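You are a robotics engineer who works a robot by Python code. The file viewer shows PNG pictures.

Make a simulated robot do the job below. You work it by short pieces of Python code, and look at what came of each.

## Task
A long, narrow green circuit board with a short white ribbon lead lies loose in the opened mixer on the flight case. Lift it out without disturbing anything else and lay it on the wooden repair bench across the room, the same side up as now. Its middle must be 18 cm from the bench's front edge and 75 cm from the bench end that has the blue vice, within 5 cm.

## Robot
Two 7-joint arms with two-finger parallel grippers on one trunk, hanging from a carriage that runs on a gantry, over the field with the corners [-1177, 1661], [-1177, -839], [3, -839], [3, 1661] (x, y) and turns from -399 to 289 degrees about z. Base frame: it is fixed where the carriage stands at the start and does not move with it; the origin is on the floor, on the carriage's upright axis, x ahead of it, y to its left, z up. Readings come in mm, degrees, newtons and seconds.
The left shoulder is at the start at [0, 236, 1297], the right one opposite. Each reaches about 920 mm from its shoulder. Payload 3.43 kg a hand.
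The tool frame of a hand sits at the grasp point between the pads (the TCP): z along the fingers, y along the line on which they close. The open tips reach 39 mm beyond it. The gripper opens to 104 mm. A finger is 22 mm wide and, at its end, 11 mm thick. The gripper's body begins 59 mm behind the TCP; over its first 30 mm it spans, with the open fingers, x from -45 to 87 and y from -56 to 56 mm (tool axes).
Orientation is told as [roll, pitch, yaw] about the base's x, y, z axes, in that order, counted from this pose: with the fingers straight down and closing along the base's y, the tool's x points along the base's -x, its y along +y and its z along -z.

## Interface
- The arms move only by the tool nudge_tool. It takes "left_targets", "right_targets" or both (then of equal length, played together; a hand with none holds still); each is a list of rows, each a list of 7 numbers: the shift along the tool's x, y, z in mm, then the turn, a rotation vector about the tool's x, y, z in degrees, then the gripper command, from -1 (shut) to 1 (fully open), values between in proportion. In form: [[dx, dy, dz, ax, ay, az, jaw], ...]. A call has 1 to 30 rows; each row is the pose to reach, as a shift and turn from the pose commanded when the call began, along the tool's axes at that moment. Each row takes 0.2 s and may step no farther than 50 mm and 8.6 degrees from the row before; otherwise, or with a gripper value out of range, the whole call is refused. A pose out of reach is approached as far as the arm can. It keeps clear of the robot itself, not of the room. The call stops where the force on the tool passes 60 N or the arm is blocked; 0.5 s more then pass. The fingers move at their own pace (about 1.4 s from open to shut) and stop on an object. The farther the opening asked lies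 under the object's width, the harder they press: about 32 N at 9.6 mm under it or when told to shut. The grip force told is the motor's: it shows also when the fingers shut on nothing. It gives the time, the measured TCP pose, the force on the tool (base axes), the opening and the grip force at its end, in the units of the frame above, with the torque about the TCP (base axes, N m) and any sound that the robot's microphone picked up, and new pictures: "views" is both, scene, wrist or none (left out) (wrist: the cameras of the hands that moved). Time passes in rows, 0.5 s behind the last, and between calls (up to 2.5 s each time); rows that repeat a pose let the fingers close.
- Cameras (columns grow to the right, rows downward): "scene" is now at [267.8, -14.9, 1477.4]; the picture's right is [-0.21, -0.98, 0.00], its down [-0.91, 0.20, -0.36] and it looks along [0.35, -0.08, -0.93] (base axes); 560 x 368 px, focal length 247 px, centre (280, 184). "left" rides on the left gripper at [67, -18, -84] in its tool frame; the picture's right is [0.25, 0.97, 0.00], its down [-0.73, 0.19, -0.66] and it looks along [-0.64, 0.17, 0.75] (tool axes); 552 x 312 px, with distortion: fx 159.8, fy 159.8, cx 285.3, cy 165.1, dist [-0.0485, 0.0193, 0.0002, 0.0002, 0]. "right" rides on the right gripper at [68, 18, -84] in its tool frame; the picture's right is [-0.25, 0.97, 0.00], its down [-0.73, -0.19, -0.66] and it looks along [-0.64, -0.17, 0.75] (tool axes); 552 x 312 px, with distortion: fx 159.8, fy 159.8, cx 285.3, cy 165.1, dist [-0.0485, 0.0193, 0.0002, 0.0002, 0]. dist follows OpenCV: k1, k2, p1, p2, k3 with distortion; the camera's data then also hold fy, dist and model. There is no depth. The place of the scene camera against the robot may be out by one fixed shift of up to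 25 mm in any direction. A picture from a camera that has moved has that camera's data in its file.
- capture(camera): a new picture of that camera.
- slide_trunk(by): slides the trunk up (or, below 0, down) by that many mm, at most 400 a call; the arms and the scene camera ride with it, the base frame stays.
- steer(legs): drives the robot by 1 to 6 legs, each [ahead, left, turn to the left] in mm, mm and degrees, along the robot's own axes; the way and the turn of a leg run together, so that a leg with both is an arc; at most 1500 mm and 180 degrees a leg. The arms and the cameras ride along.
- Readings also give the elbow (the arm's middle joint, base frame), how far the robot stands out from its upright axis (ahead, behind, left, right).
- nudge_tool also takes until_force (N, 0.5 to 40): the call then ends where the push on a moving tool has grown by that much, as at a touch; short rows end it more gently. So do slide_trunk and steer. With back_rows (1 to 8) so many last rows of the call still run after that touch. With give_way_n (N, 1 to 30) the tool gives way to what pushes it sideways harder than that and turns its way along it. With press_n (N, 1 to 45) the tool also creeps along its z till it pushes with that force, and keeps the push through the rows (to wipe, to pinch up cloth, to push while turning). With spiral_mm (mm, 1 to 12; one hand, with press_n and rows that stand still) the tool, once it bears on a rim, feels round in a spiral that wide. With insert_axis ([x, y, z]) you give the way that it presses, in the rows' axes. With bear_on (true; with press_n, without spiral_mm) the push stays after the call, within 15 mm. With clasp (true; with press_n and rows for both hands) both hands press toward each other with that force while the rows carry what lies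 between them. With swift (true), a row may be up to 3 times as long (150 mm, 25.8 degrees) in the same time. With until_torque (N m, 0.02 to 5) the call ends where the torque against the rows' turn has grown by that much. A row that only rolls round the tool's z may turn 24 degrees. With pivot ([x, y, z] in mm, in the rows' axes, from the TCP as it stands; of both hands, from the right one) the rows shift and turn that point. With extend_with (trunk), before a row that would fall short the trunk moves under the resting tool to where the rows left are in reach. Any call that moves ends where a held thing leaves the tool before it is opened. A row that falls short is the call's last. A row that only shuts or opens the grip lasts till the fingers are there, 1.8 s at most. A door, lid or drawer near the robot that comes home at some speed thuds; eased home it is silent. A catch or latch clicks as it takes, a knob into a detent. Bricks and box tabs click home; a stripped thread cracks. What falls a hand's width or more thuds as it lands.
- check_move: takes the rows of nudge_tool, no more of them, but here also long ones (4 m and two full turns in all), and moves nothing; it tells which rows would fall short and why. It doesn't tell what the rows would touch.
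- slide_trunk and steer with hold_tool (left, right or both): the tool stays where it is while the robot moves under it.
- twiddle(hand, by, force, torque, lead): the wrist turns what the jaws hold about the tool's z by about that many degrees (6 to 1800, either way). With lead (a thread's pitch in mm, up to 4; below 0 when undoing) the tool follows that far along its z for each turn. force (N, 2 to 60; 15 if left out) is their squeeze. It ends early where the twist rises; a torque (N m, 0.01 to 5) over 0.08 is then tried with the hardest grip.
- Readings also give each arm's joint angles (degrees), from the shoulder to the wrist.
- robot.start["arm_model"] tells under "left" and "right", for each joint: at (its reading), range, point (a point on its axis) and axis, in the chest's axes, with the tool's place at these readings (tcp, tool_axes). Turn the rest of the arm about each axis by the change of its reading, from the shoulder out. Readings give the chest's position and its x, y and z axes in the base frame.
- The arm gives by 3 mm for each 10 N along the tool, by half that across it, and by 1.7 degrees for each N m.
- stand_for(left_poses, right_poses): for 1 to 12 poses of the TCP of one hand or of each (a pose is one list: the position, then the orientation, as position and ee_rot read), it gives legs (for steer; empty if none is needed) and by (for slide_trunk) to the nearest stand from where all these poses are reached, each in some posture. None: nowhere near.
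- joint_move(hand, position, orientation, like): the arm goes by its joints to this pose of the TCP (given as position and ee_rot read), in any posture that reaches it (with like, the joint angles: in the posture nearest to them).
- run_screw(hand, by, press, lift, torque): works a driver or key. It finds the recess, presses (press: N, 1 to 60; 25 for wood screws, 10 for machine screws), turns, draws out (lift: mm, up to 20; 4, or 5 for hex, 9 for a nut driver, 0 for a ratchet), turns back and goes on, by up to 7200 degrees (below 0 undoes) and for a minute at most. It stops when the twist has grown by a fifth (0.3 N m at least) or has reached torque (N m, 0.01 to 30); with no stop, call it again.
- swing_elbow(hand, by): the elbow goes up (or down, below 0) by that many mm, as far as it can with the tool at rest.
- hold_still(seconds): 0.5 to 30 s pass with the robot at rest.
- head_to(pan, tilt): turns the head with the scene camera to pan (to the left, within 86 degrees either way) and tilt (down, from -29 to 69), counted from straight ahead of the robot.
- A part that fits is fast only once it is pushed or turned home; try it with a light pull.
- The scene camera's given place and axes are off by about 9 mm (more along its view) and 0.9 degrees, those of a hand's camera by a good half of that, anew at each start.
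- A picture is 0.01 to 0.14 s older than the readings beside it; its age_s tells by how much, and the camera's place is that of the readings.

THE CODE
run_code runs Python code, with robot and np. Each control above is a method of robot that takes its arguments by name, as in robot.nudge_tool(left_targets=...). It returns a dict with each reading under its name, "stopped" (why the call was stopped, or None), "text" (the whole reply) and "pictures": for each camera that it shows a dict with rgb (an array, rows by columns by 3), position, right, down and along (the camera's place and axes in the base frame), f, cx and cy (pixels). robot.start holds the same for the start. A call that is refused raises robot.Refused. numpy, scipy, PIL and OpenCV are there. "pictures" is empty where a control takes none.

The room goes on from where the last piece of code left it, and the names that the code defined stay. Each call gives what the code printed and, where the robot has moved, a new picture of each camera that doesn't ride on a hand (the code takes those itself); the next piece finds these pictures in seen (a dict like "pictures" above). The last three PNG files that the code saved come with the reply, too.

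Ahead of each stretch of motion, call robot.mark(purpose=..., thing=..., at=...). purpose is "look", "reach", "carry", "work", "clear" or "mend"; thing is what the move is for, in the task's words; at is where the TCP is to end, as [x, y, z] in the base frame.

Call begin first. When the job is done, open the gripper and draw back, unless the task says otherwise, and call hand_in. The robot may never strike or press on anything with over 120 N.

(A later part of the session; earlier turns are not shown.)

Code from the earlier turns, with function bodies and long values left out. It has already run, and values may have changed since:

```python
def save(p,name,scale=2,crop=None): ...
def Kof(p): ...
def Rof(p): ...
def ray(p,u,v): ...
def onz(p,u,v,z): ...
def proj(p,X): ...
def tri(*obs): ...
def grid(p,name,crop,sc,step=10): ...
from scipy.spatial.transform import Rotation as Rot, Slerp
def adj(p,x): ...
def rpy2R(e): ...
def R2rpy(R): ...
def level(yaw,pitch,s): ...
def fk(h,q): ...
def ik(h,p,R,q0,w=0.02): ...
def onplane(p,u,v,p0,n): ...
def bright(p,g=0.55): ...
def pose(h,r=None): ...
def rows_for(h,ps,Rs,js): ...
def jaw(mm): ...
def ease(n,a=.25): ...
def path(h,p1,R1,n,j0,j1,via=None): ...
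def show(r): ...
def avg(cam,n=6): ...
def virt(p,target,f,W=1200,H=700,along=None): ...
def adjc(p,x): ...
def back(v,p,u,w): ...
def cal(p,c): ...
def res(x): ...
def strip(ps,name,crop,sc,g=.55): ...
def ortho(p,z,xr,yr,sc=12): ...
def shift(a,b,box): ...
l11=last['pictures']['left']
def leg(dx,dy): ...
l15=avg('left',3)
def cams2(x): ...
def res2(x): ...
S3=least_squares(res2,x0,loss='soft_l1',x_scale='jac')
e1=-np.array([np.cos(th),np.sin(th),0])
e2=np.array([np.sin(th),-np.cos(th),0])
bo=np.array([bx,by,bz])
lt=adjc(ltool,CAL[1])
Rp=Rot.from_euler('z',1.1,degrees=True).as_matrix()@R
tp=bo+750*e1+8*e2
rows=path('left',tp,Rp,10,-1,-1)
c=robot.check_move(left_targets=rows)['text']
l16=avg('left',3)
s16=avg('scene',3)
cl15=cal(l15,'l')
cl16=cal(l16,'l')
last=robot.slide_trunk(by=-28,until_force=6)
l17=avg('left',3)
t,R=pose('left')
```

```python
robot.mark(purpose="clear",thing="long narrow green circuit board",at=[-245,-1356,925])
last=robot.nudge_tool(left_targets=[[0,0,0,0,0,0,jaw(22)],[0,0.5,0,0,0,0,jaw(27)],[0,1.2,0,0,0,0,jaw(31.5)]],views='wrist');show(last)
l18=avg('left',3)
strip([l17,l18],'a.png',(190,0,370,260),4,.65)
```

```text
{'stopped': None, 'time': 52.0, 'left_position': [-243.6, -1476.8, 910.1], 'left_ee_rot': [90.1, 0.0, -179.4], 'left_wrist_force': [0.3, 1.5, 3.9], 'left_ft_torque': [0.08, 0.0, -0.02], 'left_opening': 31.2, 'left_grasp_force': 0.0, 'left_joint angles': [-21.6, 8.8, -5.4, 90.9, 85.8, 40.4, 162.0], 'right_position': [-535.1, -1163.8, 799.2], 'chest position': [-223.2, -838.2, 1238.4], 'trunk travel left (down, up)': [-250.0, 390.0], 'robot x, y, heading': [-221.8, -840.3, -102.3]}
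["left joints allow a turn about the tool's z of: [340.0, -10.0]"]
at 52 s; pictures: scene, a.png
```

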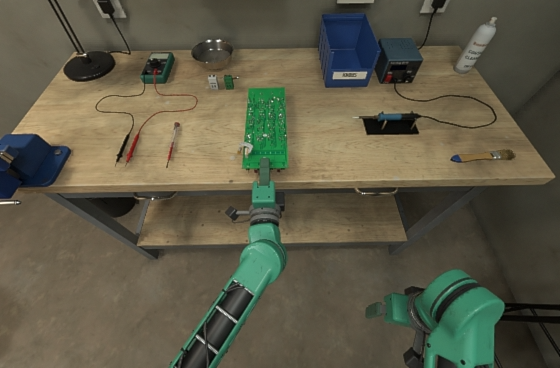

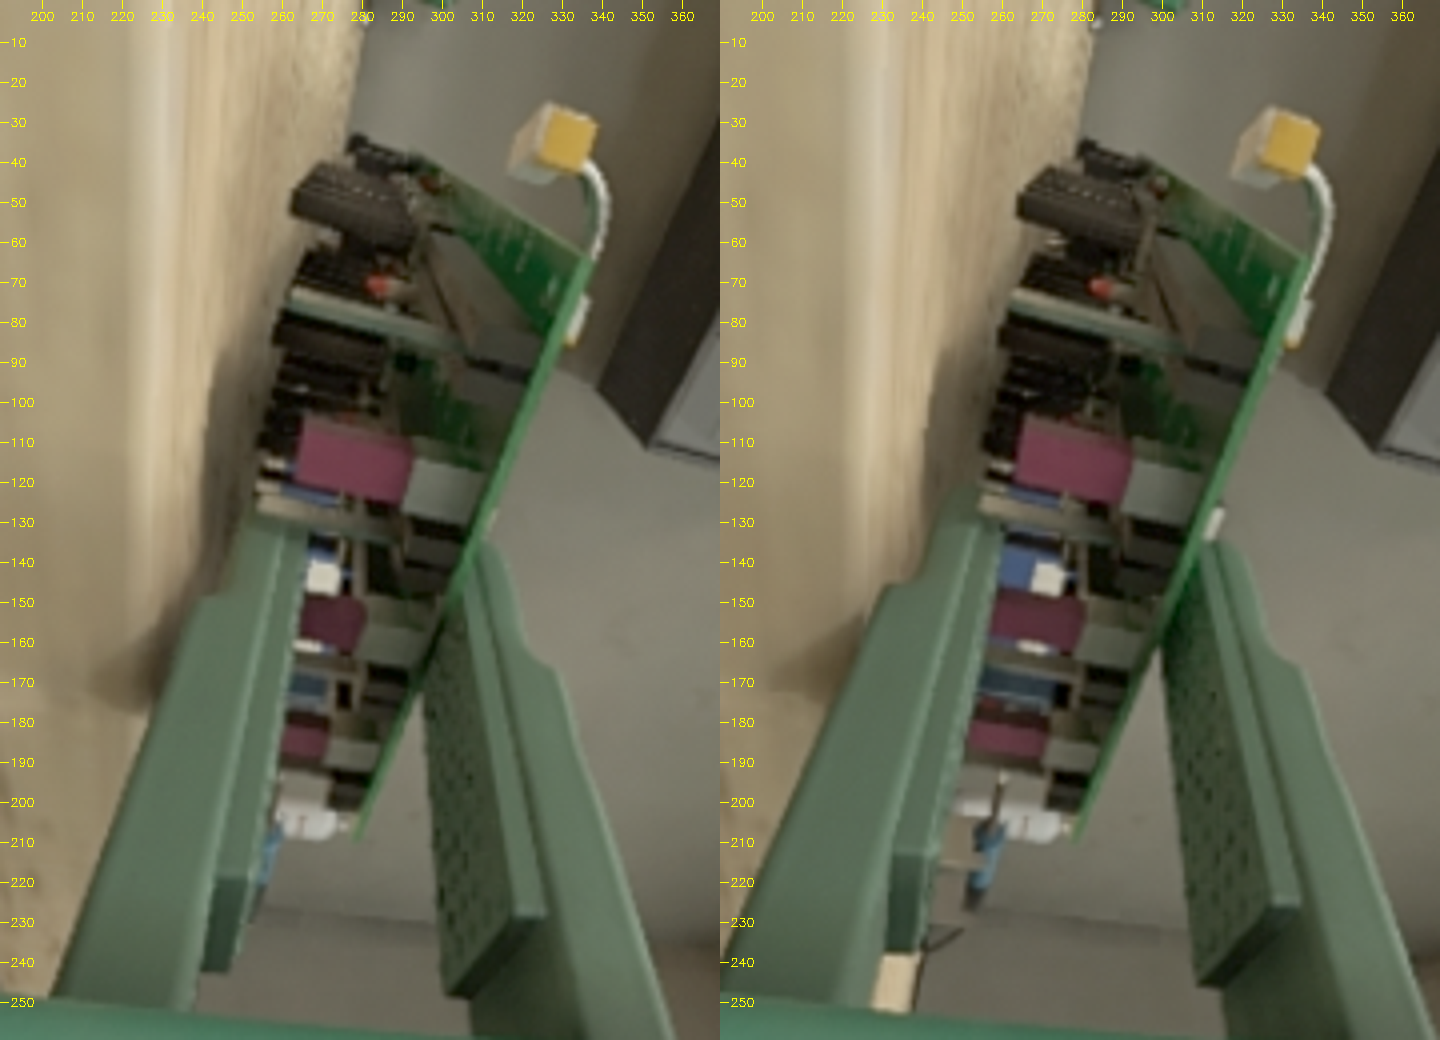

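```python
j=jaw(31.5)
rows=[[0,1,-2,0,0,0,j],[0,1.2,-7,0,0,0,j],[0,1.2,-15,0,0,0,j],[0,1.5,-26,0,0,0,j],[0,2,-40,0,0,0,j],[0,4,-58,0,0,0,j],[0,7,-78,0,0,0,j],[0,11,-98,0,0,0,0],[0,15,-115,0,0,0,.4],[0,18,-128,0,0,0,.8],[0,19.5,-136,0,0,0,1],[0,20,-140,0,0,0,1]]
last=robot.nudge_tool(left_targets=rows);show(last)
l19=avg('left',3);s19=avg('scene',4)
grid(bright(l19,.75),'a.png',(0,0,552,312),2,20)
grid(s19,'b.png',(0,0,560,368),3,20)
grid(s19,'c.png',(215,75,320,200),8,10)
```

```text
{'stopped': None, 'time': 54.7, 'left_position': [-244.5, -1336.9, 929.8], 'left_ee_rot': [89.4, 0.1, -179.7], 'left_wrist_force': [-0.2, 0.2, 0.1], 'left_ft_torque': [0.01, -0.01, -0.02], 'left_opening': 103.8, 'left_grasp_force': 0.1, 'left_joint angles': [-34.9, -11.5, -2.2, 112.1, 83.1, 56.5, 153.2], 'right_position': [-535.3, -1163.7, 799.1], 'chest position': [-223.3, -838.1, 1238.3], 'trunk travel left (down, up)': [-250.0, 390.0], 'robot x, y, heading': [-221.8, -840.3, -102.3]}
["left joints allow a turn about the tool's z of: [330.0, -10.0]"]
at 55 s; pictures: scene, a.png, b.png, c.png
```

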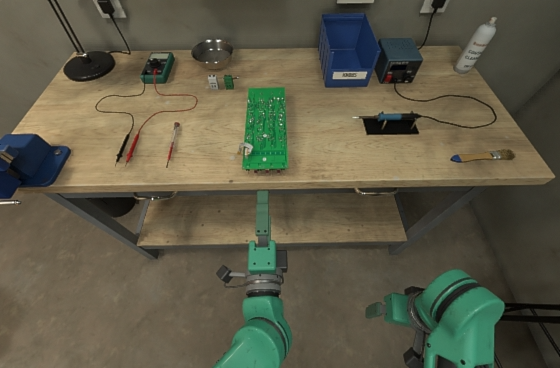

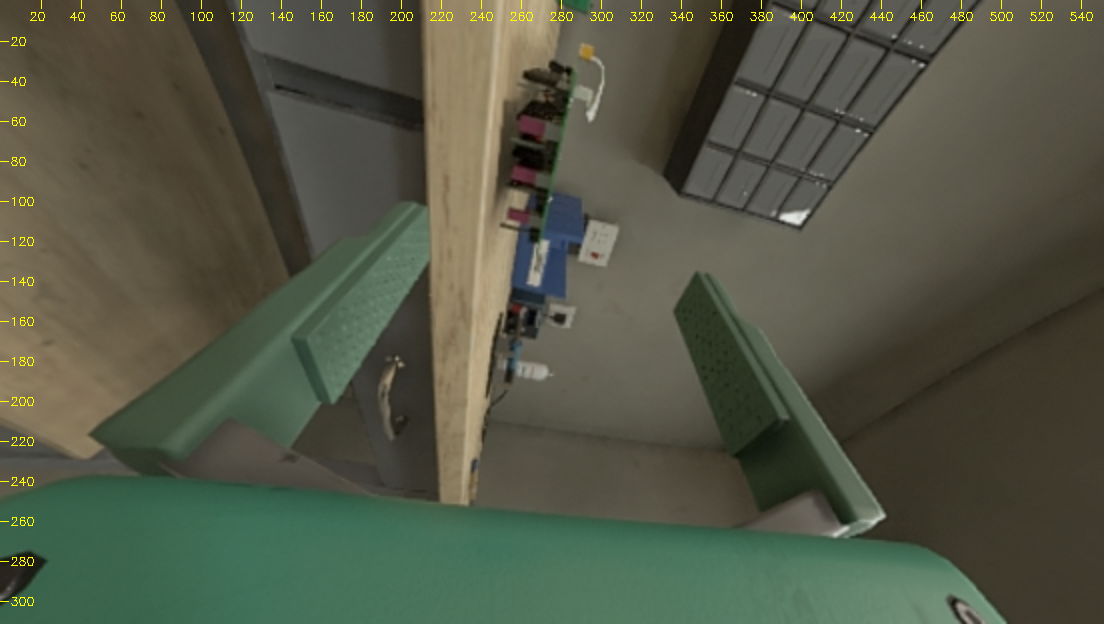

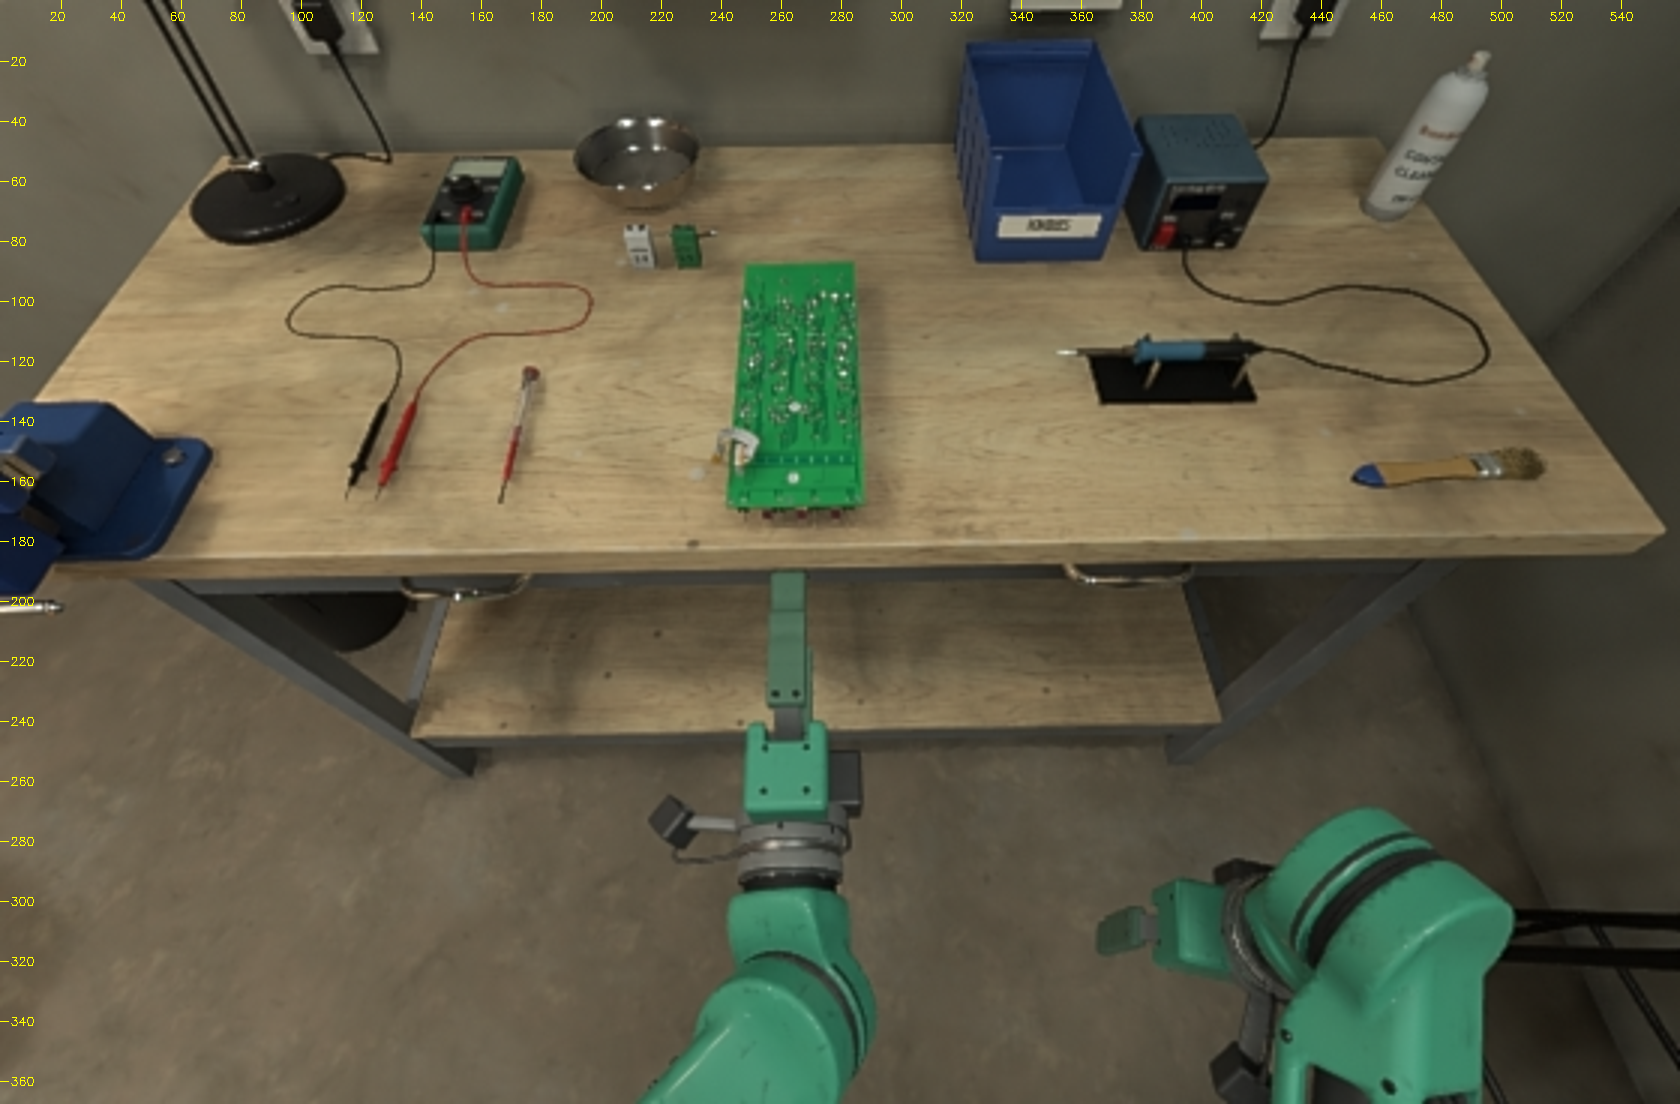

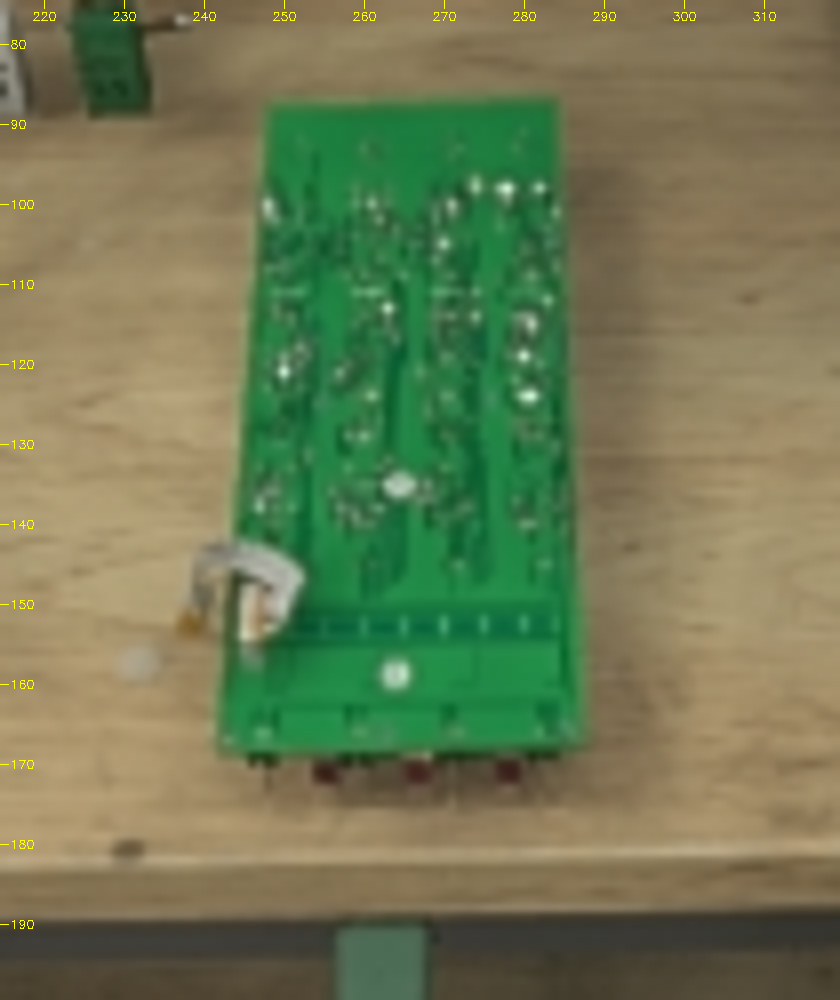

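```python
c=adjc(s19,S3.x[:6]);c['position']=c['position']+S3.x[6:9]
cs=np.array([onz(c,u,v,921) for u,v in((241.5,168.7),(288,168),(248,87.3),(284.3,86.7))]);m=cs.mean(0)
def dl(a,b):
    a=onz(c,*a,880.5)[:2];b=onz(c,*b,880.5)[:2];d=(b-a)/np.linalg.norm(b-a);w=m[:2]-a;return abs(d[0]*w[1]-d[1]*w[0])
print(cs,m,'front',dl((100,184.7),(554,176)),'vice end',dl((13,131),(74,52)),'other end',dl((554.5,176),(458,45.5)))
```

```text
[[ -185.91  -1480.494   921.   ]
 [ -299.25  -1480.827   921.   ]
 [ -183.773 -1791.277   921.   ]
 [ -296.538 -1791.992   921.   ]] [ -241.368 -1636.147   921.   ] front 167.63371200341393 vice end 748.8976647883509 other end 739.9662813888141
at 55 s; pictures: none, as the robot has not moved
```

Request:
hand_in()

```text
Handed in.
```

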